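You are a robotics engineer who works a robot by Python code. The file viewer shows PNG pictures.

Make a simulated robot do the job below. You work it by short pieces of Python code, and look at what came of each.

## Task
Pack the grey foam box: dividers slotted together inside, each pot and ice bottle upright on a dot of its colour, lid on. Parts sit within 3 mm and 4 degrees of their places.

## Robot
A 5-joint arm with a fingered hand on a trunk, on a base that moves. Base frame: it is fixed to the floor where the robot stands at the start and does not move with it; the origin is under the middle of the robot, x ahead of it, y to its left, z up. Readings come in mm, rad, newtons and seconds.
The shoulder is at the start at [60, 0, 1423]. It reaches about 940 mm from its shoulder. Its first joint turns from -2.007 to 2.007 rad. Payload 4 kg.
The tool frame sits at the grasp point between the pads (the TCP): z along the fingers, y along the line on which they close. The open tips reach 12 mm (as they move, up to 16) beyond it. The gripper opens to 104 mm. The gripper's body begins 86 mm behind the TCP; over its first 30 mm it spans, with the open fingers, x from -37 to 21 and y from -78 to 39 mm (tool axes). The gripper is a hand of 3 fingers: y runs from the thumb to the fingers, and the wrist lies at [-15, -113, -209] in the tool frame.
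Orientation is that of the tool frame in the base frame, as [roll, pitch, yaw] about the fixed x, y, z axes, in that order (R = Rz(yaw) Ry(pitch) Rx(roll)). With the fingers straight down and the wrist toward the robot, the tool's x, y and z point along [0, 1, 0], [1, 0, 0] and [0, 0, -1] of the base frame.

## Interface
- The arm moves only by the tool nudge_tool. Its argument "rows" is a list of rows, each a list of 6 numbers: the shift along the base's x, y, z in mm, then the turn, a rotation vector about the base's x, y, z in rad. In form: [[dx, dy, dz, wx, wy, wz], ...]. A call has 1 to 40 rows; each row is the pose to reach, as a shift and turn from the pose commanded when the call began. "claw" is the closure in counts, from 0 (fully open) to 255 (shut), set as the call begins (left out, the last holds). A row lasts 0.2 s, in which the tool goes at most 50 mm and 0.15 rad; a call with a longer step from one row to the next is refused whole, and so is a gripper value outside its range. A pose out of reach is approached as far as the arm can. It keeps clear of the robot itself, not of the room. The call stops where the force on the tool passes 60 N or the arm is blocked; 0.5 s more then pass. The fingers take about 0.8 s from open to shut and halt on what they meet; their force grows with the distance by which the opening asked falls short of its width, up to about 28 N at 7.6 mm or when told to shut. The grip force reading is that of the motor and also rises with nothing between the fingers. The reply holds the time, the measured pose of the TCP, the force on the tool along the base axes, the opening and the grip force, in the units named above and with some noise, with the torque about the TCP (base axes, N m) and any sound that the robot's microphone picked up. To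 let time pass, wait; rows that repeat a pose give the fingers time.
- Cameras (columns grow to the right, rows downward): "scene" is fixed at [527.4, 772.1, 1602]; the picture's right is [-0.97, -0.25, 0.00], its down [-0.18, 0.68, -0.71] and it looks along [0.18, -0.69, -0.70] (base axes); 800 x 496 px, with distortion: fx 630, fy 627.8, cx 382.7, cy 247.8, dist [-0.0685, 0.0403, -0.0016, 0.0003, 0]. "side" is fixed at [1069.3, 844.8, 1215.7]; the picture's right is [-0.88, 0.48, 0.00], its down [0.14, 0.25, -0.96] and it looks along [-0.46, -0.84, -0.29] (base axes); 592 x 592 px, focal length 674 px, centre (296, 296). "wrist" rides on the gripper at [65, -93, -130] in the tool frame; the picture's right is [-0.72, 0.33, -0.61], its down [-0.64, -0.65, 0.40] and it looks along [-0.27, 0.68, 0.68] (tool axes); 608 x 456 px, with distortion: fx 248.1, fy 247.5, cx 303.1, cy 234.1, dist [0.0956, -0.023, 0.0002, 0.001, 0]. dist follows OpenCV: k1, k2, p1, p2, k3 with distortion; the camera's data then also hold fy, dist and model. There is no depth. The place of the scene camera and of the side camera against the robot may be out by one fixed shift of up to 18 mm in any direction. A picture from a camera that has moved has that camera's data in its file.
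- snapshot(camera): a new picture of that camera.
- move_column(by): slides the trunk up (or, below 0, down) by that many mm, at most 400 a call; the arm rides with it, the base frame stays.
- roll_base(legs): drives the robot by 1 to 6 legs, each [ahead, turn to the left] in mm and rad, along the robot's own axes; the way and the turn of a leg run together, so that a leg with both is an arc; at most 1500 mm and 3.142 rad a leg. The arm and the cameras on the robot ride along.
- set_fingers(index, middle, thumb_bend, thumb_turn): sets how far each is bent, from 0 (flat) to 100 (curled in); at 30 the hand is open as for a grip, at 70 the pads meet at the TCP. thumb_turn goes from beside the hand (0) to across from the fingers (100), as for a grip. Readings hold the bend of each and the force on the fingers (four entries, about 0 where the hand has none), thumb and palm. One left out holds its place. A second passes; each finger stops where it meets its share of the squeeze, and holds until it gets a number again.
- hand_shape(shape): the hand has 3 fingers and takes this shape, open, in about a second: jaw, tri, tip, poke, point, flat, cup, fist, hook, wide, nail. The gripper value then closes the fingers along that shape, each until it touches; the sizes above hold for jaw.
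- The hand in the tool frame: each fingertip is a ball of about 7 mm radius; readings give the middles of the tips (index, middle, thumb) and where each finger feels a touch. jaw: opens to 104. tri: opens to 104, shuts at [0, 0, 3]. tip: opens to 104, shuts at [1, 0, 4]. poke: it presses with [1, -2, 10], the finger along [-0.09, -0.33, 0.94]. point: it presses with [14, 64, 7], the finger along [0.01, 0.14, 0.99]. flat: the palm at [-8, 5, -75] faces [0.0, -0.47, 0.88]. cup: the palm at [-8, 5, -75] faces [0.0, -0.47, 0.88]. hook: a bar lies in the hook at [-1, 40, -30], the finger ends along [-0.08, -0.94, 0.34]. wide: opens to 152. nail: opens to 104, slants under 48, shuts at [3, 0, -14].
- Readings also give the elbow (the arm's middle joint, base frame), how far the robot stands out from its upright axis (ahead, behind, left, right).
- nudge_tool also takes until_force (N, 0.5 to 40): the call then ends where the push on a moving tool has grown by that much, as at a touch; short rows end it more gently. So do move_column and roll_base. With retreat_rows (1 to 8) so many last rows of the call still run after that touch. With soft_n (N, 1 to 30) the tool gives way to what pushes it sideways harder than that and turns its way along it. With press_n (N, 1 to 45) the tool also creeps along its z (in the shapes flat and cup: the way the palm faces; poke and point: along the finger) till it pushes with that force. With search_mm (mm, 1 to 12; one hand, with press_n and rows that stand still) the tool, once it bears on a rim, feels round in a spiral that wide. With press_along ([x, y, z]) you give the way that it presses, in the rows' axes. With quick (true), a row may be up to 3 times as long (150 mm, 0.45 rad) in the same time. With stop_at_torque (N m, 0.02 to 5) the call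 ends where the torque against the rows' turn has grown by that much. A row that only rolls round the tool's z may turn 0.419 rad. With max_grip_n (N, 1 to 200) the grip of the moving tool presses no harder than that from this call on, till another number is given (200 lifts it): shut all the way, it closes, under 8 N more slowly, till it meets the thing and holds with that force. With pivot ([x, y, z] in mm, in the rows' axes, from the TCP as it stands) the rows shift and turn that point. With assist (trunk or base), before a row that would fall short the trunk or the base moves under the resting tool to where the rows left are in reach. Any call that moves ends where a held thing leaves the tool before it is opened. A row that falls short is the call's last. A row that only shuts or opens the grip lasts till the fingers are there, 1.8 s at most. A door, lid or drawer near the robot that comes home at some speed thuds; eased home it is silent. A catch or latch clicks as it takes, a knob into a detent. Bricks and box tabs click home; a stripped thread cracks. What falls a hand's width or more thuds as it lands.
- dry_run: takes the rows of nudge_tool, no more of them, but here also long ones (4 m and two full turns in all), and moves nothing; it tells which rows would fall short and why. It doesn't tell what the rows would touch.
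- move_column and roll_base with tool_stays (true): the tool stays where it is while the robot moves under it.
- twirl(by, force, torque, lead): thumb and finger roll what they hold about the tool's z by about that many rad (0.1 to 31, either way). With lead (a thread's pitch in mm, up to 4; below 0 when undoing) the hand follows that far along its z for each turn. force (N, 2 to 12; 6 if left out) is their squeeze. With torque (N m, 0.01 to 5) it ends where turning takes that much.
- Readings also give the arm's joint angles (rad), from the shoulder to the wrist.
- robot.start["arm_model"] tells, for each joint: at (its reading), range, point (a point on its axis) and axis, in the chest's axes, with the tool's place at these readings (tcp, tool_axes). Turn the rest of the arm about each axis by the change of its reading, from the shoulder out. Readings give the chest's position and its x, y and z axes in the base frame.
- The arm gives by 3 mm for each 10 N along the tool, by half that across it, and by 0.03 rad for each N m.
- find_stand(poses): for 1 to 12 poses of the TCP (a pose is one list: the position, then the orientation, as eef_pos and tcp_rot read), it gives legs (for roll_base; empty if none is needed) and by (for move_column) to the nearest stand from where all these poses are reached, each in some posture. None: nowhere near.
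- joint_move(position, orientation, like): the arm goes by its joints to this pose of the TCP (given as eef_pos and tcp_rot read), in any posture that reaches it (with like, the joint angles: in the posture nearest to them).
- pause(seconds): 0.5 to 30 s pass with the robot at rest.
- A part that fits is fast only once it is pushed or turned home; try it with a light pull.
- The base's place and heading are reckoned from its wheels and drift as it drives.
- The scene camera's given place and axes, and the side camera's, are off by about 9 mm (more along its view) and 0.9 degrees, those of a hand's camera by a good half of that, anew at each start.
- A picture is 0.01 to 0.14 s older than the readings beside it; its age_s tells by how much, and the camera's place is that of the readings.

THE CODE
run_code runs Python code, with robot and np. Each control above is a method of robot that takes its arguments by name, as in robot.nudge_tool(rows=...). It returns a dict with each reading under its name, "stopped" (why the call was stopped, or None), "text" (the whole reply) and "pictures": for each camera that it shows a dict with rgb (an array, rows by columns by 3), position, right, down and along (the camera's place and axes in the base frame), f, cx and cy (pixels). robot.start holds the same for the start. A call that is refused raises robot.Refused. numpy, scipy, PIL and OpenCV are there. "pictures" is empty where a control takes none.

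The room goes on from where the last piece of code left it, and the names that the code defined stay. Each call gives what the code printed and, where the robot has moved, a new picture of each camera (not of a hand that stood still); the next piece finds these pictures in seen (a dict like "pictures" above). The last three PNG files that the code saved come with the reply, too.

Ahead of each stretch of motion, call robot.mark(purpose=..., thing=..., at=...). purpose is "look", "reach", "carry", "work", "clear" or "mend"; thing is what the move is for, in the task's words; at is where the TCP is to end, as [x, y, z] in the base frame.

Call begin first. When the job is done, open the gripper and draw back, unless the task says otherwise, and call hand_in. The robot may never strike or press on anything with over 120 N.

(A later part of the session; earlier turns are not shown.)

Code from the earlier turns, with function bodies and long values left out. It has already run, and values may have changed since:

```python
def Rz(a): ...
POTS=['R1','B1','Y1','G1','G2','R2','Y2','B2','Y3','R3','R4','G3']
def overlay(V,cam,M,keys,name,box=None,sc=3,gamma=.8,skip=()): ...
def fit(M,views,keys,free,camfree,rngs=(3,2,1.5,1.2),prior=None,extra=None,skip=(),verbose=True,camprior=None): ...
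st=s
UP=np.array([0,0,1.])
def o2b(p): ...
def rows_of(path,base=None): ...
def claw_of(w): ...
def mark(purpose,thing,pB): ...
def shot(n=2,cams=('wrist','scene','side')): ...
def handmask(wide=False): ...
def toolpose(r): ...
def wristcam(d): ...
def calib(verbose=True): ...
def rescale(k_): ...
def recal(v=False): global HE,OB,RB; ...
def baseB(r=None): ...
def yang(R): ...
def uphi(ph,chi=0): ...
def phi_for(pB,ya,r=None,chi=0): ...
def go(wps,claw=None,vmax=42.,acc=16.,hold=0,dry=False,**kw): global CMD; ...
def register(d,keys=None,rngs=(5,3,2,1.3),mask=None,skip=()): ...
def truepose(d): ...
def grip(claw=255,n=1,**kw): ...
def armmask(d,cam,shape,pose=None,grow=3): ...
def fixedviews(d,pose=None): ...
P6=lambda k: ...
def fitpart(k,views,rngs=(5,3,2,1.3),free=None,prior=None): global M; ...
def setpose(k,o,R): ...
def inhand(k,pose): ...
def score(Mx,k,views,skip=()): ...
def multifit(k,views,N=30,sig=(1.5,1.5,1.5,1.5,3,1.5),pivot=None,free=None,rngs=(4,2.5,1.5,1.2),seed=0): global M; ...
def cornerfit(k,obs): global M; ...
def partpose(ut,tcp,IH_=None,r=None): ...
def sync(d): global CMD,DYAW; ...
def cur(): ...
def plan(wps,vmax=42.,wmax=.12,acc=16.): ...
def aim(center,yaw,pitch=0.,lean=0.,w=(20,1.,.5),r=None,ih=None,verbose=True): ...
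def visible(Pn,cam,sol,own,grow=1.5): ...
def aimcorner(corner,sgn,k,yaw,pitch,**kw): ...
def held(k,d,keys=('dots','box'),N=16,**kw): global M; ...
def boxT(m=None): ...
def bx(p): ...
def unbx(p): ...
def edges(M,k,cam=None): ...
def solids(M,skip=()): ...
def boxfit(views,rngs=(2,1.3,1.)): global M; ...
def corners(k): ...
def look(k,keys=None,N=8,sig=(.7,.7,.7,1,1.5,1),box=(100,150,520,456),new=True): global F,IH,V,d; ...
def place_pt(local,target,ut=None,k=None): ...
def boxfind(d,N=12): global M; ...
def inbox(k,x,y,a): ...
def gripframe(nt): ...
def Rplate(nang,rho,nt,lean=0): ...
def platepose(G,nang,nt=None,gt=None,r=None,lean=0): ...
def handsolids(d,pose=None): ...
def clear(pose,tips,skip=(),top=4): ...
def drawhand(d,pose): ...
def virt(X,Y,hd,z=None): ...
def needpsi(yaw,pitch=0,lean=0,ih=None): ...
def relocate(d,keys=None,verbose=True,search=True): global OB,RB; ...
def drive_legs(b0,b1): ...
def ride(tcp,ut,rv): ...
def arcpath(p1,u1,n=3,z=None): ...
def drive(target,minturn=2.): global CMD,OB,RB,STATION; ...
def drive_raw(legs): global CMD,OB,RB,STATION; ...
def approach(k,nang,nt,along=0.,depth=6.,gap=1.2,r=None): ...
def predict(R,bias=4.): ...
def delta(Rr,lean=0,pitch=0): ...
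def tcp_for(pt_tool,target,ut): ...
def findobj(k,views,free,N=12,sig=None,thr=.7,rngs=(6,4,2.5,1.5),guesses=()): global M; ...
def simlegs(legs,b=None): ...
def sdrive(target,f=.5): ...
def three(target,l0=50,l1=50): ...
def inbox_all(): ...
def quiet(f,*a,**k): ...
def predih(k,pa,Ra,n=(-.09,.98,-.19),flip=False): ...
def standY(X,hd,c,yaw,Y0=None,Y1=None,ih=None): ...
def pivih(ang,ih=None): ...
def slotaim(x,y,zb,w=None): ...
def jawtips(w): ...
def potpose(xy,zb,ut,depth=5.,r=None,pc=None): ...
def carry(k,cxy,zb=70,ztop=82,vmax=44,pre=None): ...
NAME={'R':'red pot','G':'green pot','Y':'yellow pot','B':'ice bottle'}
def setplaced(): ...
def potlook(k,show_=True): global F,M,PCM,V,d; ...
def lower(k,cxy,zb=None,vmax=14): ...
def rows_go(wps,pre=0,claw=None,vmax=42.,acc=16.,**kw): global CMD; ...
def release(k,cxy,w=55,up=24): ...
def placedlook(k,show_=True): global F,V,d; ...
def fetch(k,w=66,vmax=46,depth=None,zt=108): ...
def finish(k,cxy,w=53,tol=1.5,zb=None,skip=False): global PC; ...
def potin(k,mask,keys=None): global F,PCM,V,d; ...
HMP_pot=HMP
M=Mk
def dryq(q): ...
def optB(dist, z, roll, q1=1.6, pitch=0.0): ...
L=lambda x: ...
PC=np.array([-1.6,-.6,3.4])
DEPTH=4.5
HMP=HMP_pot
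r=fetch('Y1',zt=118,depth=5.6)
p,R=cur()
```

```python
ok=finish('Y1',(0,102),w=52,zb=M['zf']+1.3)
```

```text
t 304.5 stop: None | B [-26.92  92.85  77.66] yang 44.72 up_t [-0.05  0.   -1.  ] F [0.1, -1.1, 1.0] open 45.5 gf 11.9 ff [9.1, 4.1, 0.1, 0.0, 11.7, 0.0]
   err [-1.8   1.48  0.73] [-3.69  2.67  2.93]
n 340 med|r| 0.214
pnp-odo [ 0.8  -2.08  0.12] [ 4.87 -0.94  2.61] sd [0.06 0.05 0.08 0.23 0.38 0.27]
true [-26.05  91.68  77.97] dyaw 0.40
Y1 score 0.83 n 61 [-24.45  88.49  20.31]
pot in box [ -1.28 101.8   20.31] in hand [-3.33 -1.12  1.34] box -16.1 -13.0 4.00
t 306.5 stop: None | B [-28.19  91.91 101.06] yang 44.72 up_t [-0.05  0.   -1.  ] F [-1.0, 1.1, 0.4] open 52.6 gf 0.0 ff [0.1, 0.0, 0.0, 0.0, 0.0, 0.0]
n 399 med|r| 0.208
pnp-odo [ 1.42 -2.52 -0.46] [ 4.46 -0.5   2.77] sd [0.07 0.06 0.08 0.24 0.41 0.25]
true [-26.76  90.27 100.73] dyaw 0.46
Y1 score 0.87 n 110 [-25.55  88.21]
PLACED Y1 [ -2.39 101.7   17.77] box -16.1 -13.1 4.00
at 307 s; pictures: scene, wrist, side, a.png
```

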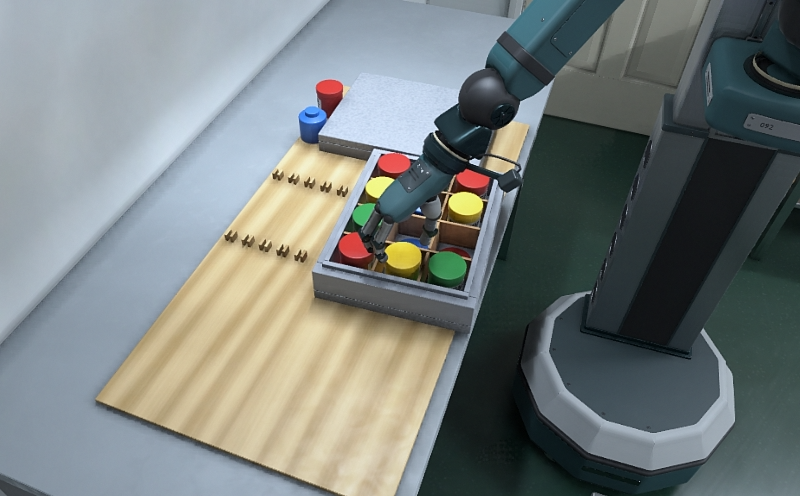

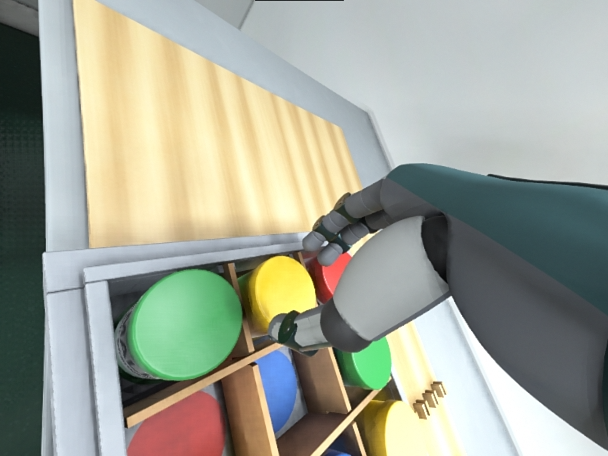

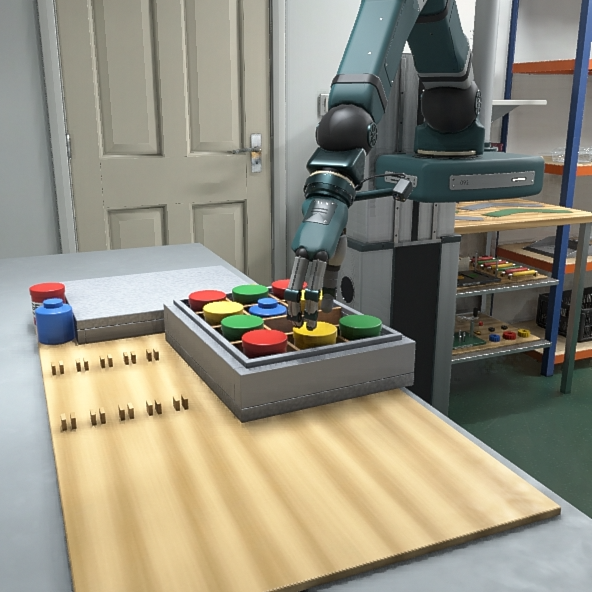

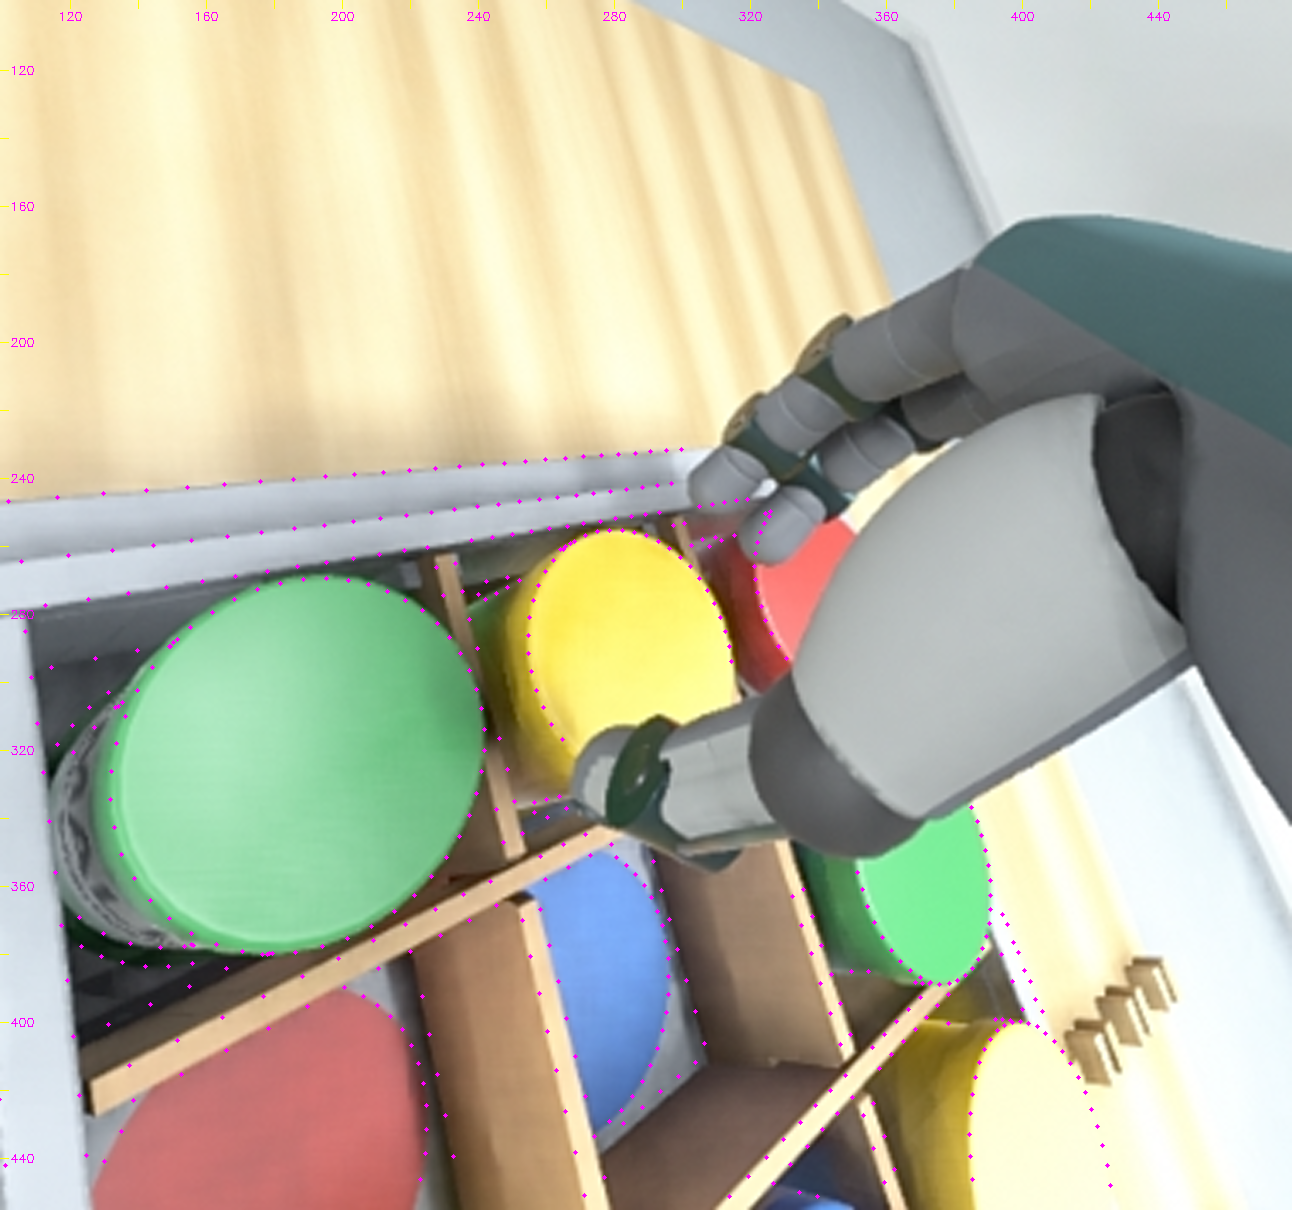

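```python
d=shot(4);V=register(d,['dots','box','board']+[x for x in POTS if x!='Y1'],mask=HMP,rngs=(3,2,1.5,1.2));F=fixedviews(d,truepose(d))
M0=dict(M)
for k in['Y1','G1','R2']:
  for nm,vs in(('wrist',[V]),('scene',F[:1]),('side',F[1:]),('fixed',F),('all',[V]+F)):
    try:
        m,_=fit(M0,vs,[k],[k+'_x',k+'_y'],[],rngs=(2,1.5,1.2),verbose=False);print(k,nm,unbx(np.array([m[k+'_x'],m[k+'_y'],0]))[:2])
    except Exception as e: print(k,nm,e)
overlay(F[0],F[0].cam,M,['box','Y1','G1','R2'],'a.png',(300,200,490,330),6)
overlay(F[1],F[1].cam,M,['box','Y1','G1','R2'],'b.png',(220,280,420,400),6)
```

```text
n 375 med|r| 0.259
pnp-odo [ 0.65 -2.12 -0.6 ] [ 3.53 -2.69  1.64] sd [0.09 0.06 0.1  0.25 0.45 0.28]
Y1 wrist [ -2.73 101.93]
Y1 scene [ -2.37 101.59]
Y1 side [ -2.32 101.79]
Y1 fixed [ -2.35 101.62]
Y1 all [ -2.53 101.89]
G1 wrist [-68.89 102.13]
G1 scene [-69.15 102.06]
G1 side [-68.54 101.77]
G1 fixed [-69.15 102.06]
G1 all [-68.95 102.26]
R2 wrist [ 66.59 101.75]
R2 scene [ 66.45 101.27]
R2 side [ 66.83 101.4 ]
R2 fixed [ 66.59 101.22]
R2 all [ 66.59 101.35]
at 307 s; pictures: a.png, b.png
```

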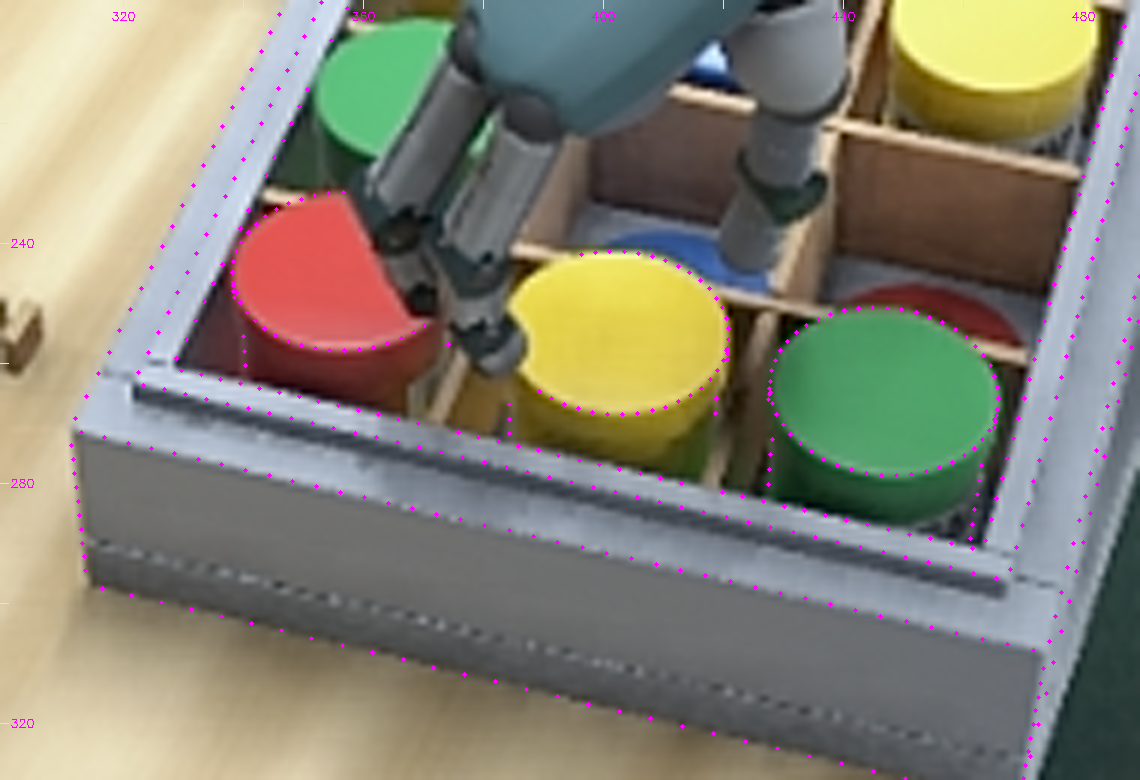

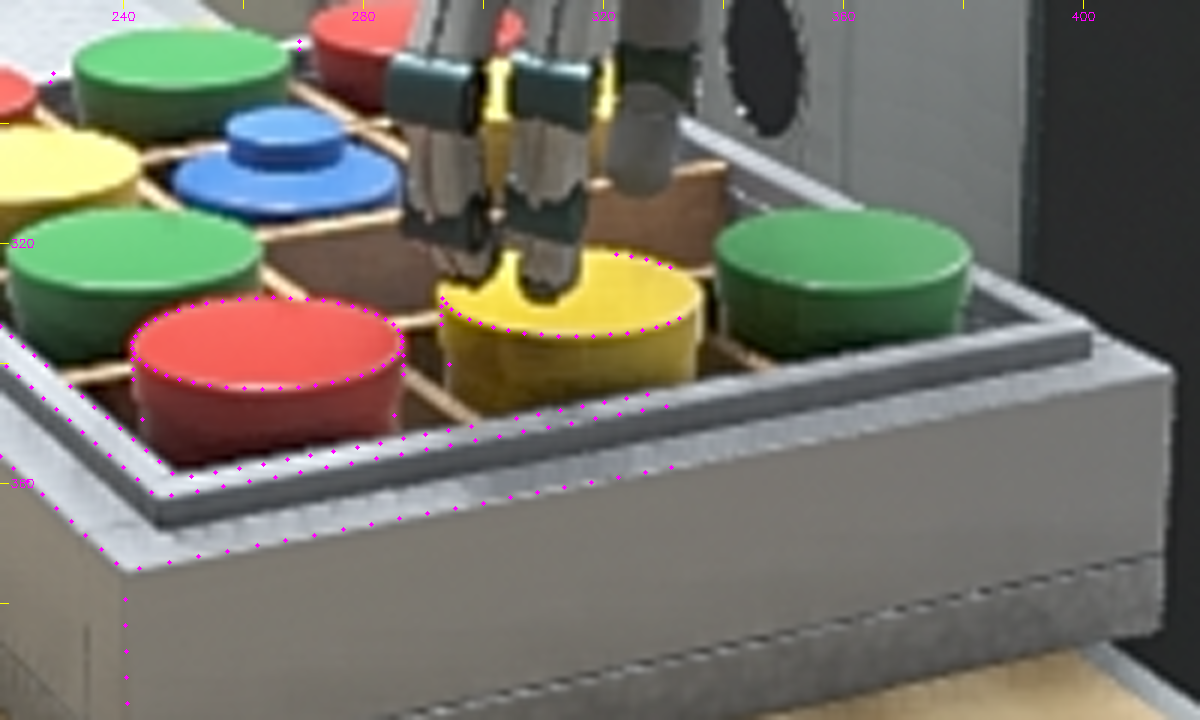

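```python
sync(d);k='Y1';p,R=cur()
t,Rb,q,e=potpose(np.array([M[k+'_x'],M[k+'_y']]),M['zf'],R.T@UP,depth=4.6,pc=np.array([-2.6,-.8,3.0]));print(t,p,clear((t,Rb),jawtips(54),top=5))
mark('mend','yellow pot',t)
go([(t+[.4,0,0],None)],claw=claw_of(55),vmax=12,acc=6)
r=grip(255,1,max_grip_n=12);print(r['fingertips'],r['touch'])
potlook(k)
```

```text
true [-27.24  90.42 100.83] dyaw 0.18
[-26.93  90.72  77.01] [-27.24  90.42 100.83] [('Y1', (-1.4, 32)), ('box', (-0.0, 0)), ('L2', (0.5, 32)), ('L1', (1.2, 16)), ('R2', (4.6, 20))]
t 307.5 stop: None | B [-26.77  93.69  79.26] yang 44.73 up_t [-0.05  0.   -1.  ] F [-0.7, -0.7, 4.2] open 54.7 gf 0.0 ff [4.1, 0.1, 0.0, 0.0, 0.2, 0.0]
   err [-0.23  2.97  2.24] [-2.69  1.86  1.92]
t 308.4 stop: None | B [-27.24  93.5   78.76] yang 44.70 up_t [-0.05  0.01 -1.  ] F [1.7, 1.0, 4.0] open 48.6 gf 11.6 ff [5.3, 2.3, 0.1, 0.1, 3.7, 0.1]
[[6.3, 30.8, 4.0], [-11.2, 31.2, 4.3], [1.5, -32.6, 2.9]] [[8.0, 31.2, 10.0], [-10.0, 25.7, 3.9], [-1.0, -26.5, 4.6]]
n 356 med|r| 0.206
pnp-odo [ 2.25 -1.14  0.48] [2.53 0.33 2.3 ] sd [0.06 0.05 0.07 0.23 0.37 0.25]
true [-25.07  92.95  79.24] dyaw 0.39
Y1 score 0.88 n 68 [-22.84  91.04  17.85]
pot in box [  0.59 104.35  17.85] in hand [-2.67  0.17  5.05] box -16.1 -13.1 4.01
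at 308 s; pictures: scene, wrist, side, a.png
```

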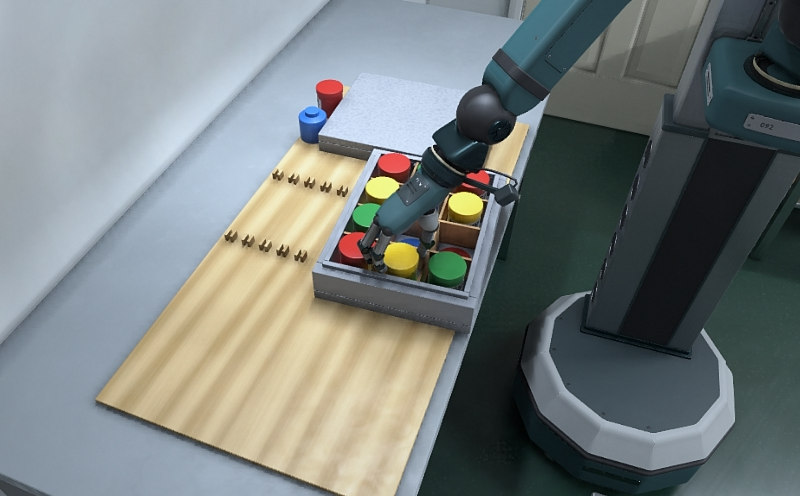

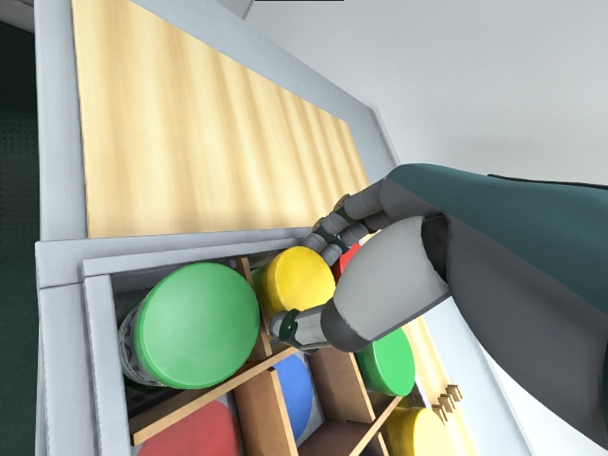

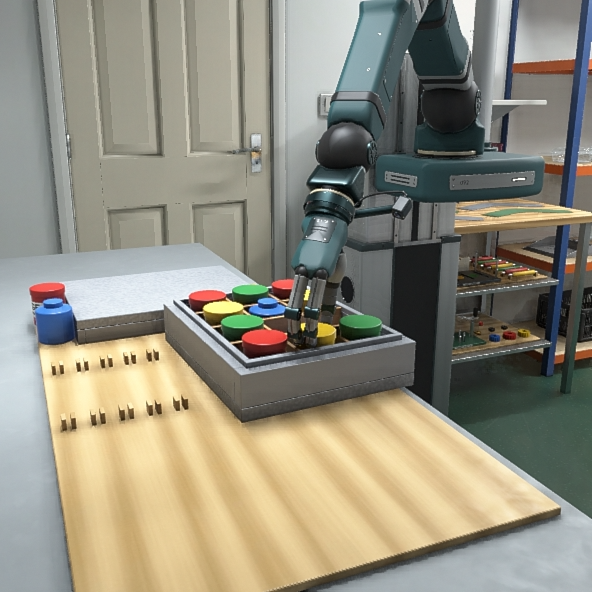

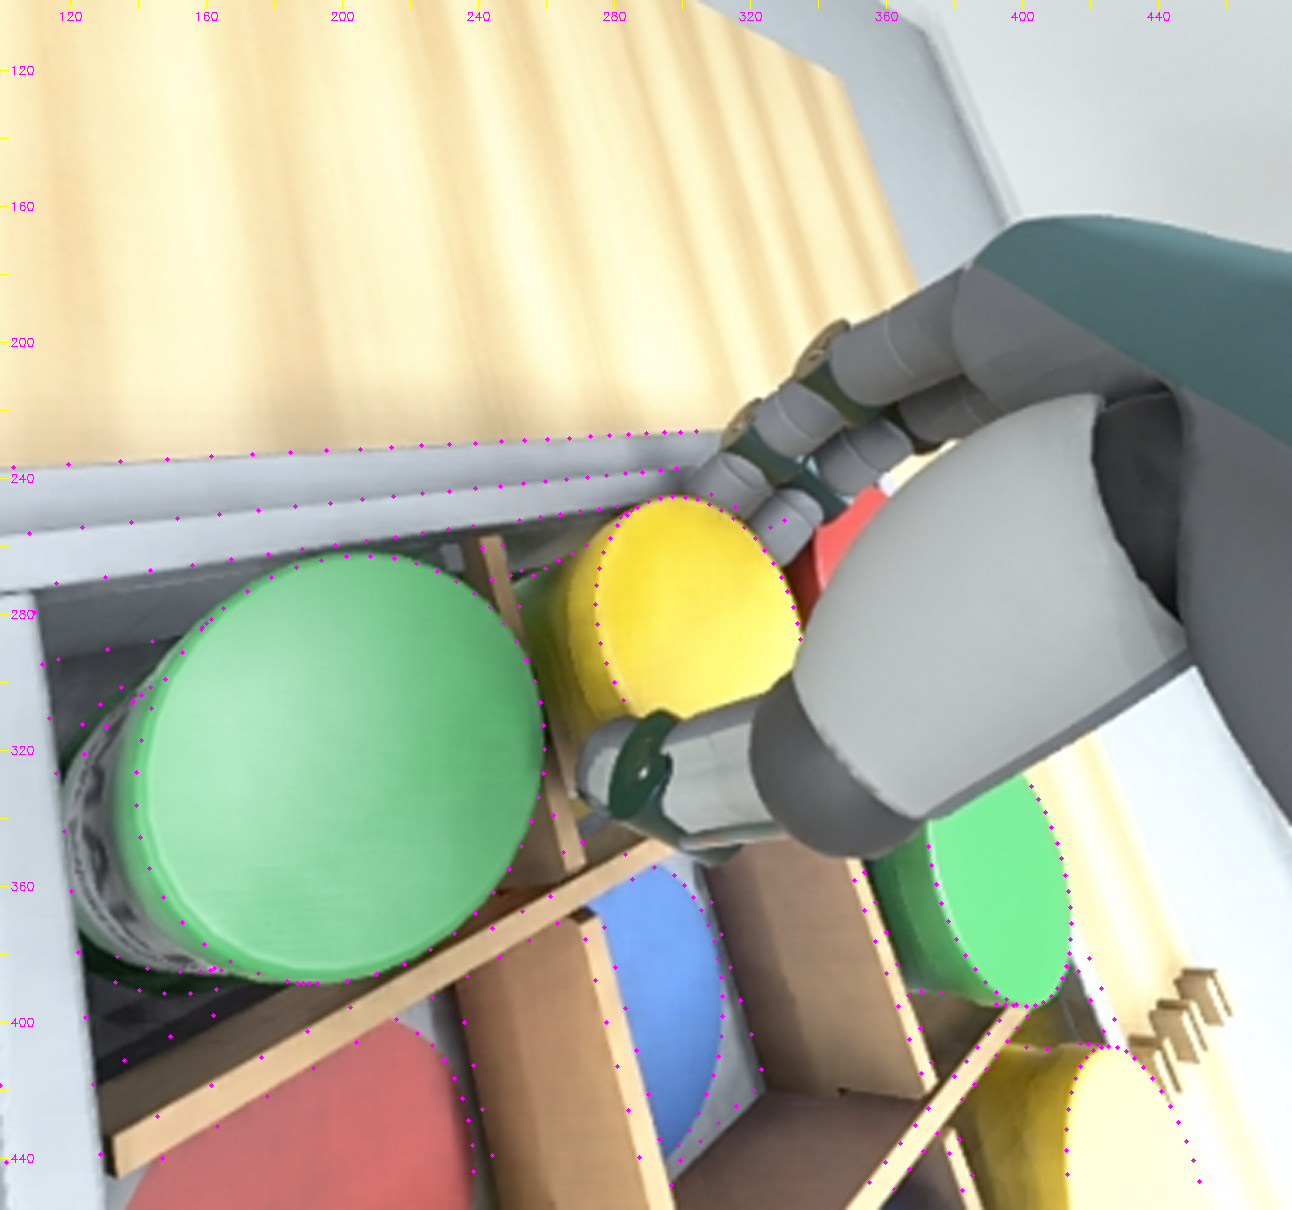

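```python
p,R=cur();dv=Rz(M['box_a'])@np.array([0,-1.8,2.0])
mark('mend','yellow pot',p+dv)
r=go([(p+dv,None)],vmax=4,acc=3,hold=1);print(r['fingertips'],r['touch'])
PC0=PC.copy();PC=PCM.copy();potlook(k);PC=PC0
```

```text
t 309.4 stop: None | B [-27.29  90.44  79.36] yang 44.78 up_t [-0.06  0.   -1.  ] F [-0.5, 0.7, 2.6] open 45.1 gf 11.7 ff [6.5, 5.3, 0.1, 0.0, 11.5, 0.0]
   err [-2.35 -0.71 -1.89] [-11.68   4.7    8.26]
[[7.4, 30.4, 3.9], [-11.1, 30.6, 4.4], [0.5, -32.0, 2.0]] [[5.4, 25.2, 3.6], [-9.6, 26.3, 5.1], [-0.3, -26.0, 4.5]]
n 341 med|r| 0.2
pnp-odo [ 2.13 -0.94 -0.21] [ 5.1  -1.23  1.73] sd [0.06 0.05 0.08 0.24 0.38 0.25]
true [-25.04  90.34  79.37] dyaw 0.42
Y1 score 0.82 n 71 [-22.57  88.13  17.95]
pot in box [  0.58 101.46  17.95] in hand [-3.04  0.17  5.11] box -16.1 -13.1 4.01
at 309 s; pictures: scene, wrist, side, a.png
```

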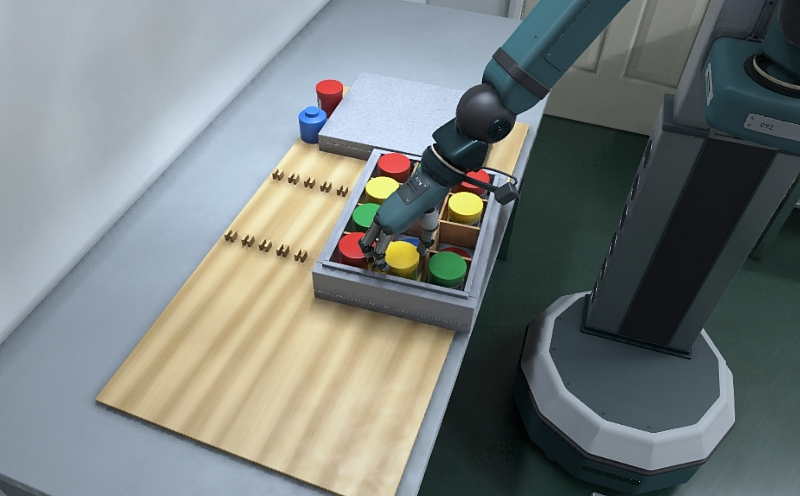

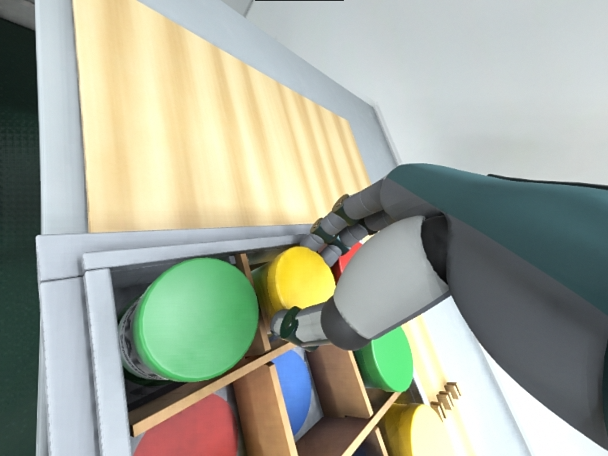

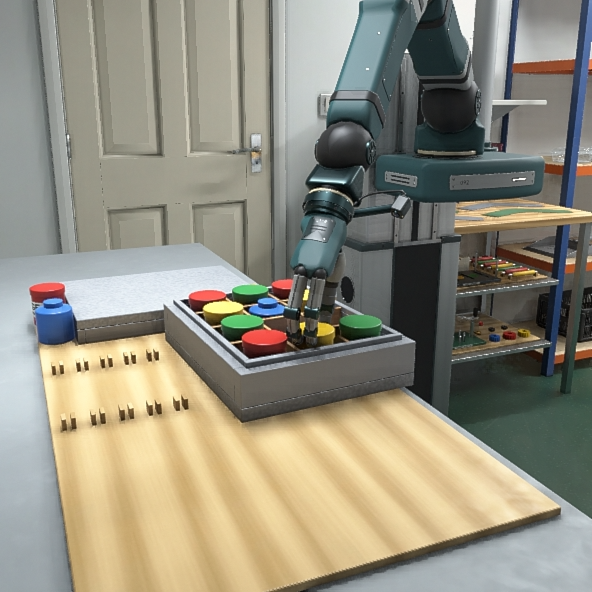

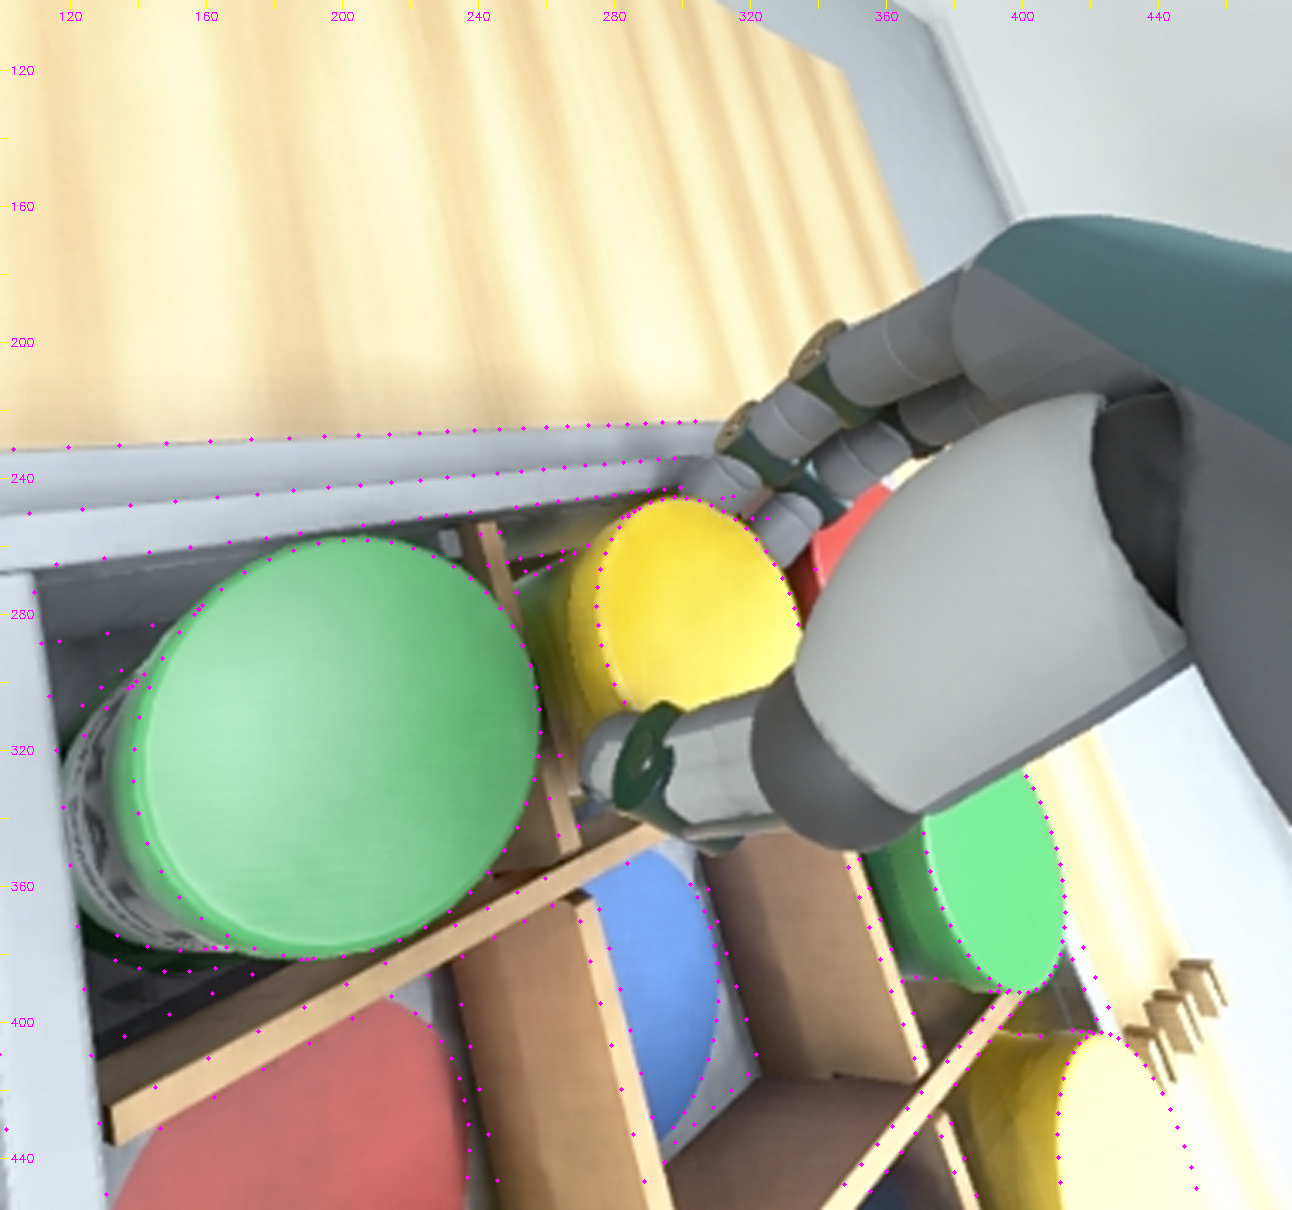

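```python
release('Y1',(0,102),w=53);placedlook('Y1')
for k in['R1','B1']:
    t,Rb,q,e=potpose(np.array([M[k+'_x'],M[k+'_y']]),0,uphi(0,0),depth=5.6);print(k,t,q,e,clear((t,Rb),jawtips(66),skip=(k,)))
t2,Rb2,q2,e2=potpose(bx((-68,34,0)),M['zf']+1,uphi(0,0),depth=DEPTH);print(np.degrees(np.arctan2(Rb2[1,1],Rb2[0,1])-M['box_a']),clear((t2,Rb2),jawtips(53),skip=('R1',),top=5))
```

```text
t 311.4 stop: None | B [-26.26  91.35 102.66] yang 44.78 up_t [-0.06  0.   -1.  ] F [-0.2, -0.3, 1.3] open 53.0 gf 0.0 ff [0.0, 0.0, 0.1, 0.0, 0.0, 0.0]
n 408 med|r| 0.216
pnp-odo [ 0.94 -2.58 -0.26] [ 5.01 -0.76  1.33] sd [0.07 0.06 0.08 0.24 0.4  0.25]
true [-25.25  89.54 102.57] dyaw 0.43
Y1 score 0.85 n 124 [-22.14  87.76]
PLACED Y1 [  0.99 101.07  17.77] box -16.1 -13.1 4.00
R1 [ 270.41 -313.69   58.78] [1.59 1.31 0.74 0.44 0.  ] 3.6828856146605485e-13 [('lid', (9.1, 32)), ('board', (47.9, 32)), ('B1', (56.8, 0)), ('box', (155.2, 64))]
B1 [ 267.15 -225.12   58.78] [1.48 1.34 0.69 0.47 0.  ] 1.0730240198304833e-13 [('lid', (9.1, 32)), ('board', (47.9, 32)), ('R1', (58.7, 16)), ('box', (124.4, 37))]
35.04083095034788 [('box', (1.4, 32)), ('L2', (1.7, 16)), ('S1', (4.4, 0)), ('S3', (8.5, 32)), ('G1', (12.9, 1))]
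at 311 s; pictures: scene, wrist, side, a.png
```

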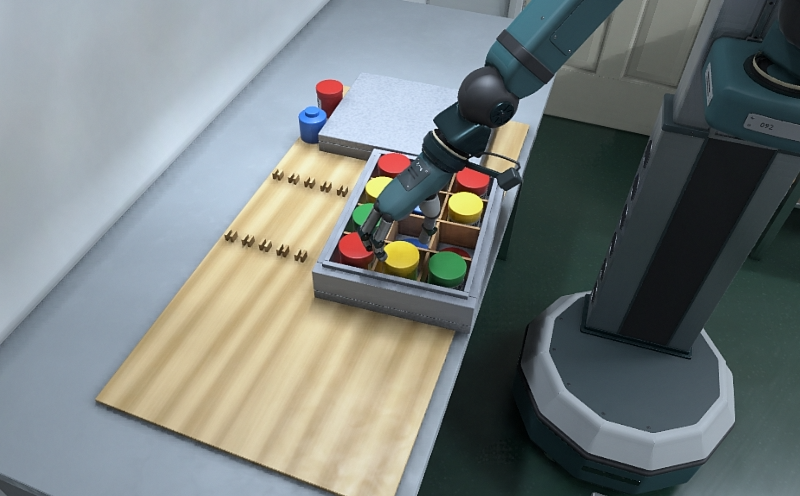

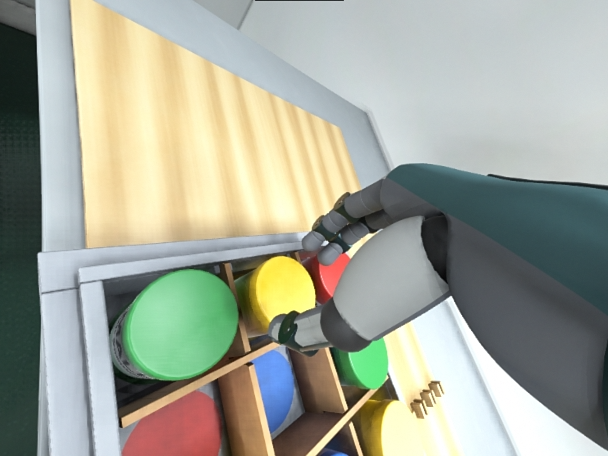

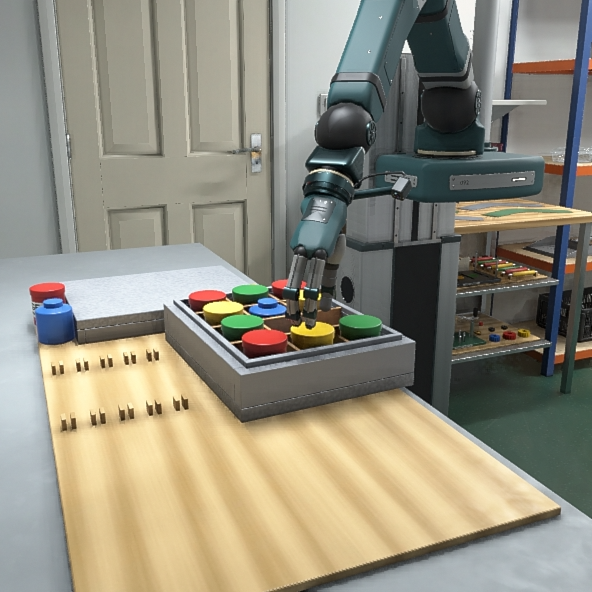

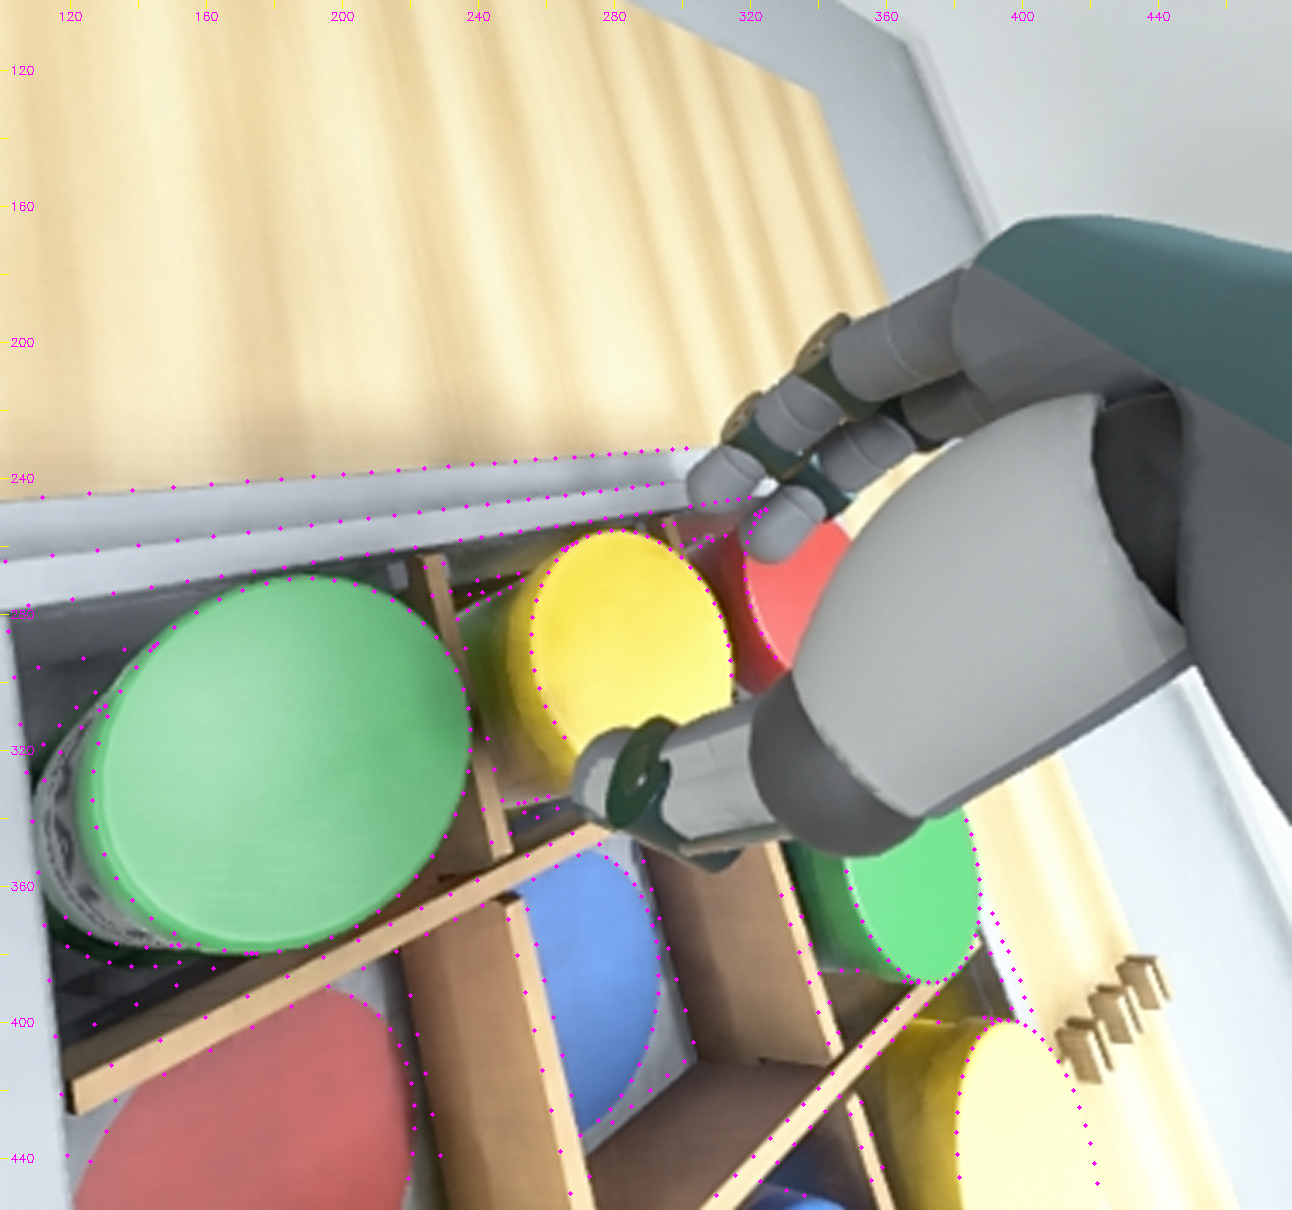

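```python
UV=uphi(-2,0);PC=np.array([-2.2,-.6,3.4])
r=fetch('R1',zt=114,depth=5.0)
```

```text
t 315.0 stop: None | B [ 268.93 -311.94   60.2 ] yang 4.25 up_t [-0.04 -0.01 -1.  ] F [-0.2, 0.0, -0.1] open 68.1 gf 0.1 ff [0.1, 0.1, 0.1, 0.0, 0.0, 0.0]
   err [-1.35  1.01  0.89] [-6.05 11.15  8.21]
t 316.3 stop: None | B [ 268.83 -311.96   60.2 ] yang 4.25 up_t [-0.04 -0.01 -1.  ] F [0.2, 0.5, 0.2] open 51.0 gf 0.1 ff [0.3, 0.2, 0.1, 0.1, 0.1, 0.0]
Traceback (most recent call last):
  File "code154", line 2, in <module>
    r=fetch('R1',zt=114,depth=5.0)
  File "code121", line 7, in fetch
    r=grip(255,1,max_grip_n=12);print(r['fingertips'],r['touch']);return r
                                                      ~^^^^^^^^^
KeyError: 'touch'
at 316 s; pictures: scene, wrist, side
```

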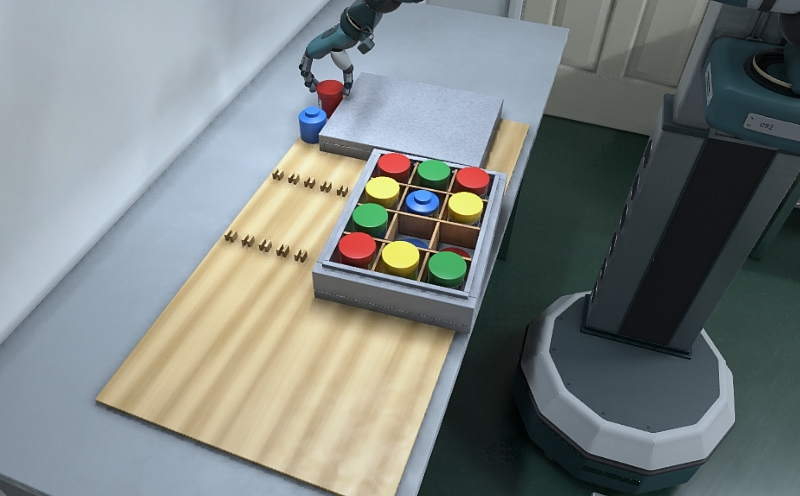

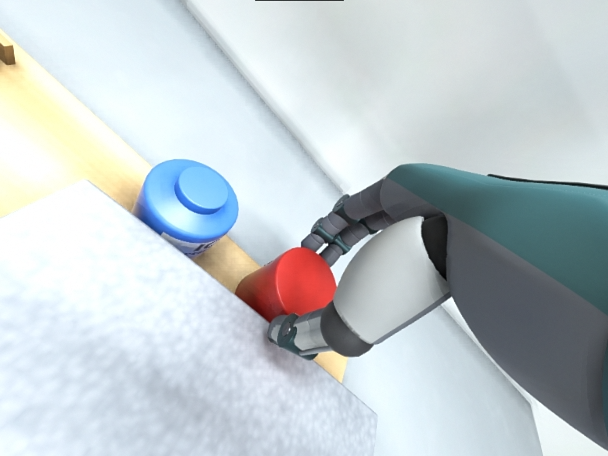

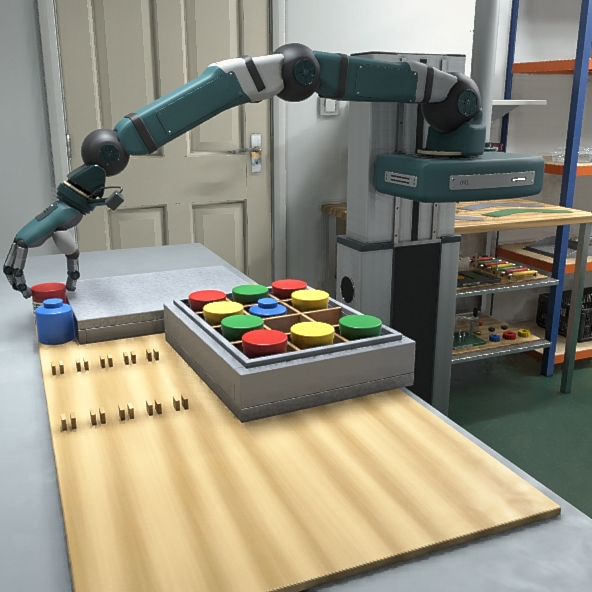

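```python
print(st['text'][:600])
d=shot();V=register(d,['lid','board','B1'],mask=HMP,rngs=(4,2.5,1.5,1.2));potin('R1',HMP);print(truepose(d)[0])
r=grip(255,1,max_grip_n=12);print(r['fingertips'],r.get('touch'))
```

```text
time: 316.3
eef_pos: [891.8, -320.9, 919.4]
tcp_rot: [-3.129, 0.04, 1.465]
force: [0.2, 0.5, 0.2]
mean force: [0.09, 0.12, -0.06]
torque: [0.02, 0.01, -0.01]
opening: 51.0
gripper_force: 0.1
shape: jaw
bend: [52.0, 52.0, 50.0, 100.0]
finger forces: [0.3, 0.2, 0.1, 0.1, 0.1, 0.0]
fingertips: [[5.6, 29.8, 4.7], [-11.8, 30.9, 4.4], [-0.2, -36.2, 2.2]]
joint angles: [1.583, 1.312, 0.0, 0.73, 0.0, 0.464, -0.065]
elbow: [449.7, -260.1, 1257.1]
joints allow a turn about the tool's z of: [0.0, 0.0]
trunk travel left (down, up): [-721.0, 269.0]
robot x, y, heading: [106.7, -267.3, 1.427]
stands out: [2
n 80 med|r| 0.317
pnp-odo [ 0.81 -0.7  -0.07] [ 3.24 -6.4   2.69] sd [0.34 0.44 0.34 1.85 2.08 1.26]
R1 score 0.79 n 107 [ 270.42 -315.74   -0.48]
in hand [-3.55 -0.46  4.7 ]
[ 270.61 -311.99   60.56]
t 317.0 stop: None | B [ 268.81 -311.86   60.3 ] yang 4.25 up_t [-0.04 -0.01 -1.  ] F [-0.4, 0.3, -0.5] open 46.5 gf 12.1 ff [7.2, 3.1, 0.0, 0.0, 10.5, 0.1]
[[5.5, 29.1, 3.9], [-10.9, 29.9, 2.8], [0.1, -32.7, 3.3]] [[3.5, 24.0, 5.0], [-10.4, 24.5, 3.9], [0.1, -28.3, 2.9]]
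at 317 s; pictures: scene, wrist, side
```

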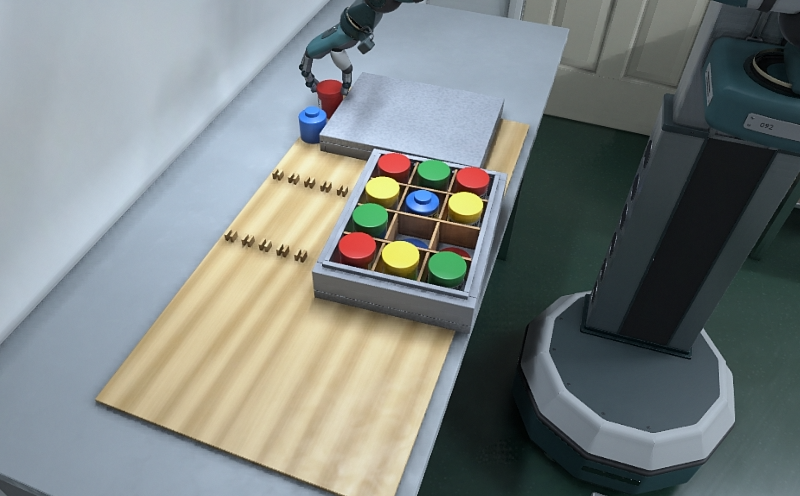

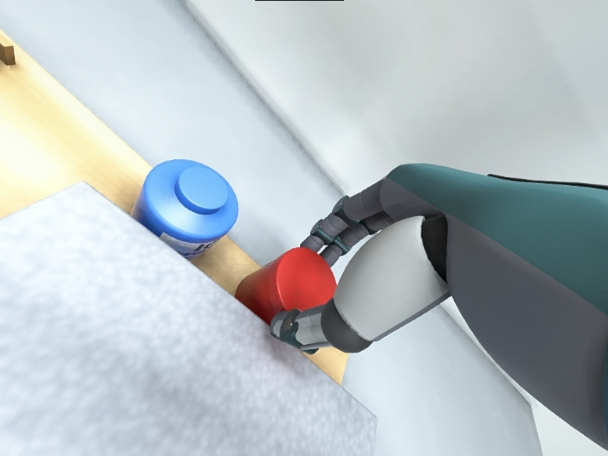

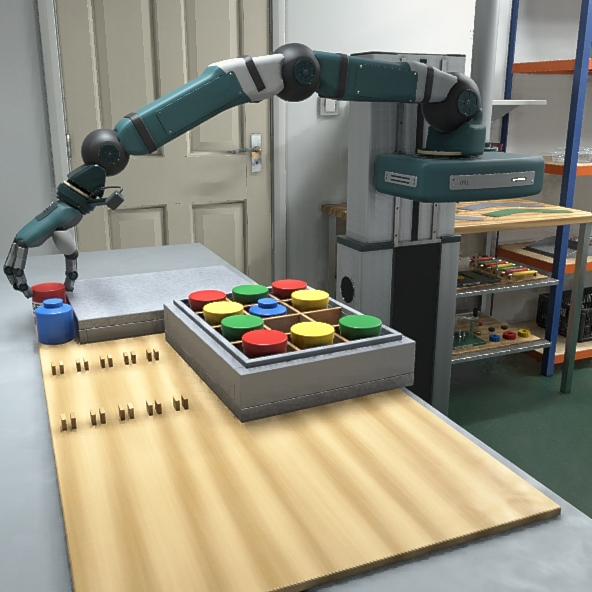

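```python
def carry2(k,cxy,zb=68,ztop=91,vmax=44):
    p,R=cur();c=bx((*cxy,0));t,Rb,q,e=potpose(c,zb,UV,depth=DEPTH);dv=(t-p)[:2];D=np.linalg.norm(dv);u=np.r_[dv/D,0]
    zt=ztop+M['hp']-DEPTH+PC[2];z0=p[2]
    wp=[(p+[1.5,0,44],UV),(np.r_[p[:2],zt-8]+u*30,UV),(np.r_[p[:2],zt+2]+u*110,UV),(np.r_[t[:2],zt+2]-u*min(45,D*.3),UV),(np.r_[t[:2],max(t[2]+6,zt-8)]-u*1.5,UV),(t,UV)]
    mark('carry',NAME[k[0]],potpose(c,M['zf'],UV,depth=DEPTH)[0]);return go(wp,vmax=vmax,acc=11)
PC=np.array([-3.,-.6,4.2])
carry2('R1',(-68,34),zb=62)
potlook('R1')
```

```text
t 320.9 stop: None | B [-88.45  20.35 123.1 ] yang 41.91 up_t [-0.03 -0.01 -1.  ] F [0.4, -0.7, -1.1] open 44.5 gf 12.4 ff [7.4, 4.6, 0.1, 0.0, 11.5, 0.0]
   err [-0.51  1.57  0.52] [-1.64  5.06  4.59]
n 673 med|r| 0.252
pnp-odo [-0.2  -1.33 -0.75] [ 2.57 -3.95  1.64] sd [0.05 0.08 0.09 0.19 0.31 0.22]
true [-88.18  19.52 122.84] dyaw 0.41
R1 score 0.63 n 102 [-86.53  14.77  59.57]
pot in box [-68.32  32.82  59.57] in hand [-4.41 -1.95  6.93] box -16.1 -13.2 3.99
at 321 s; pictures: scene, wrist, side, a.png
```

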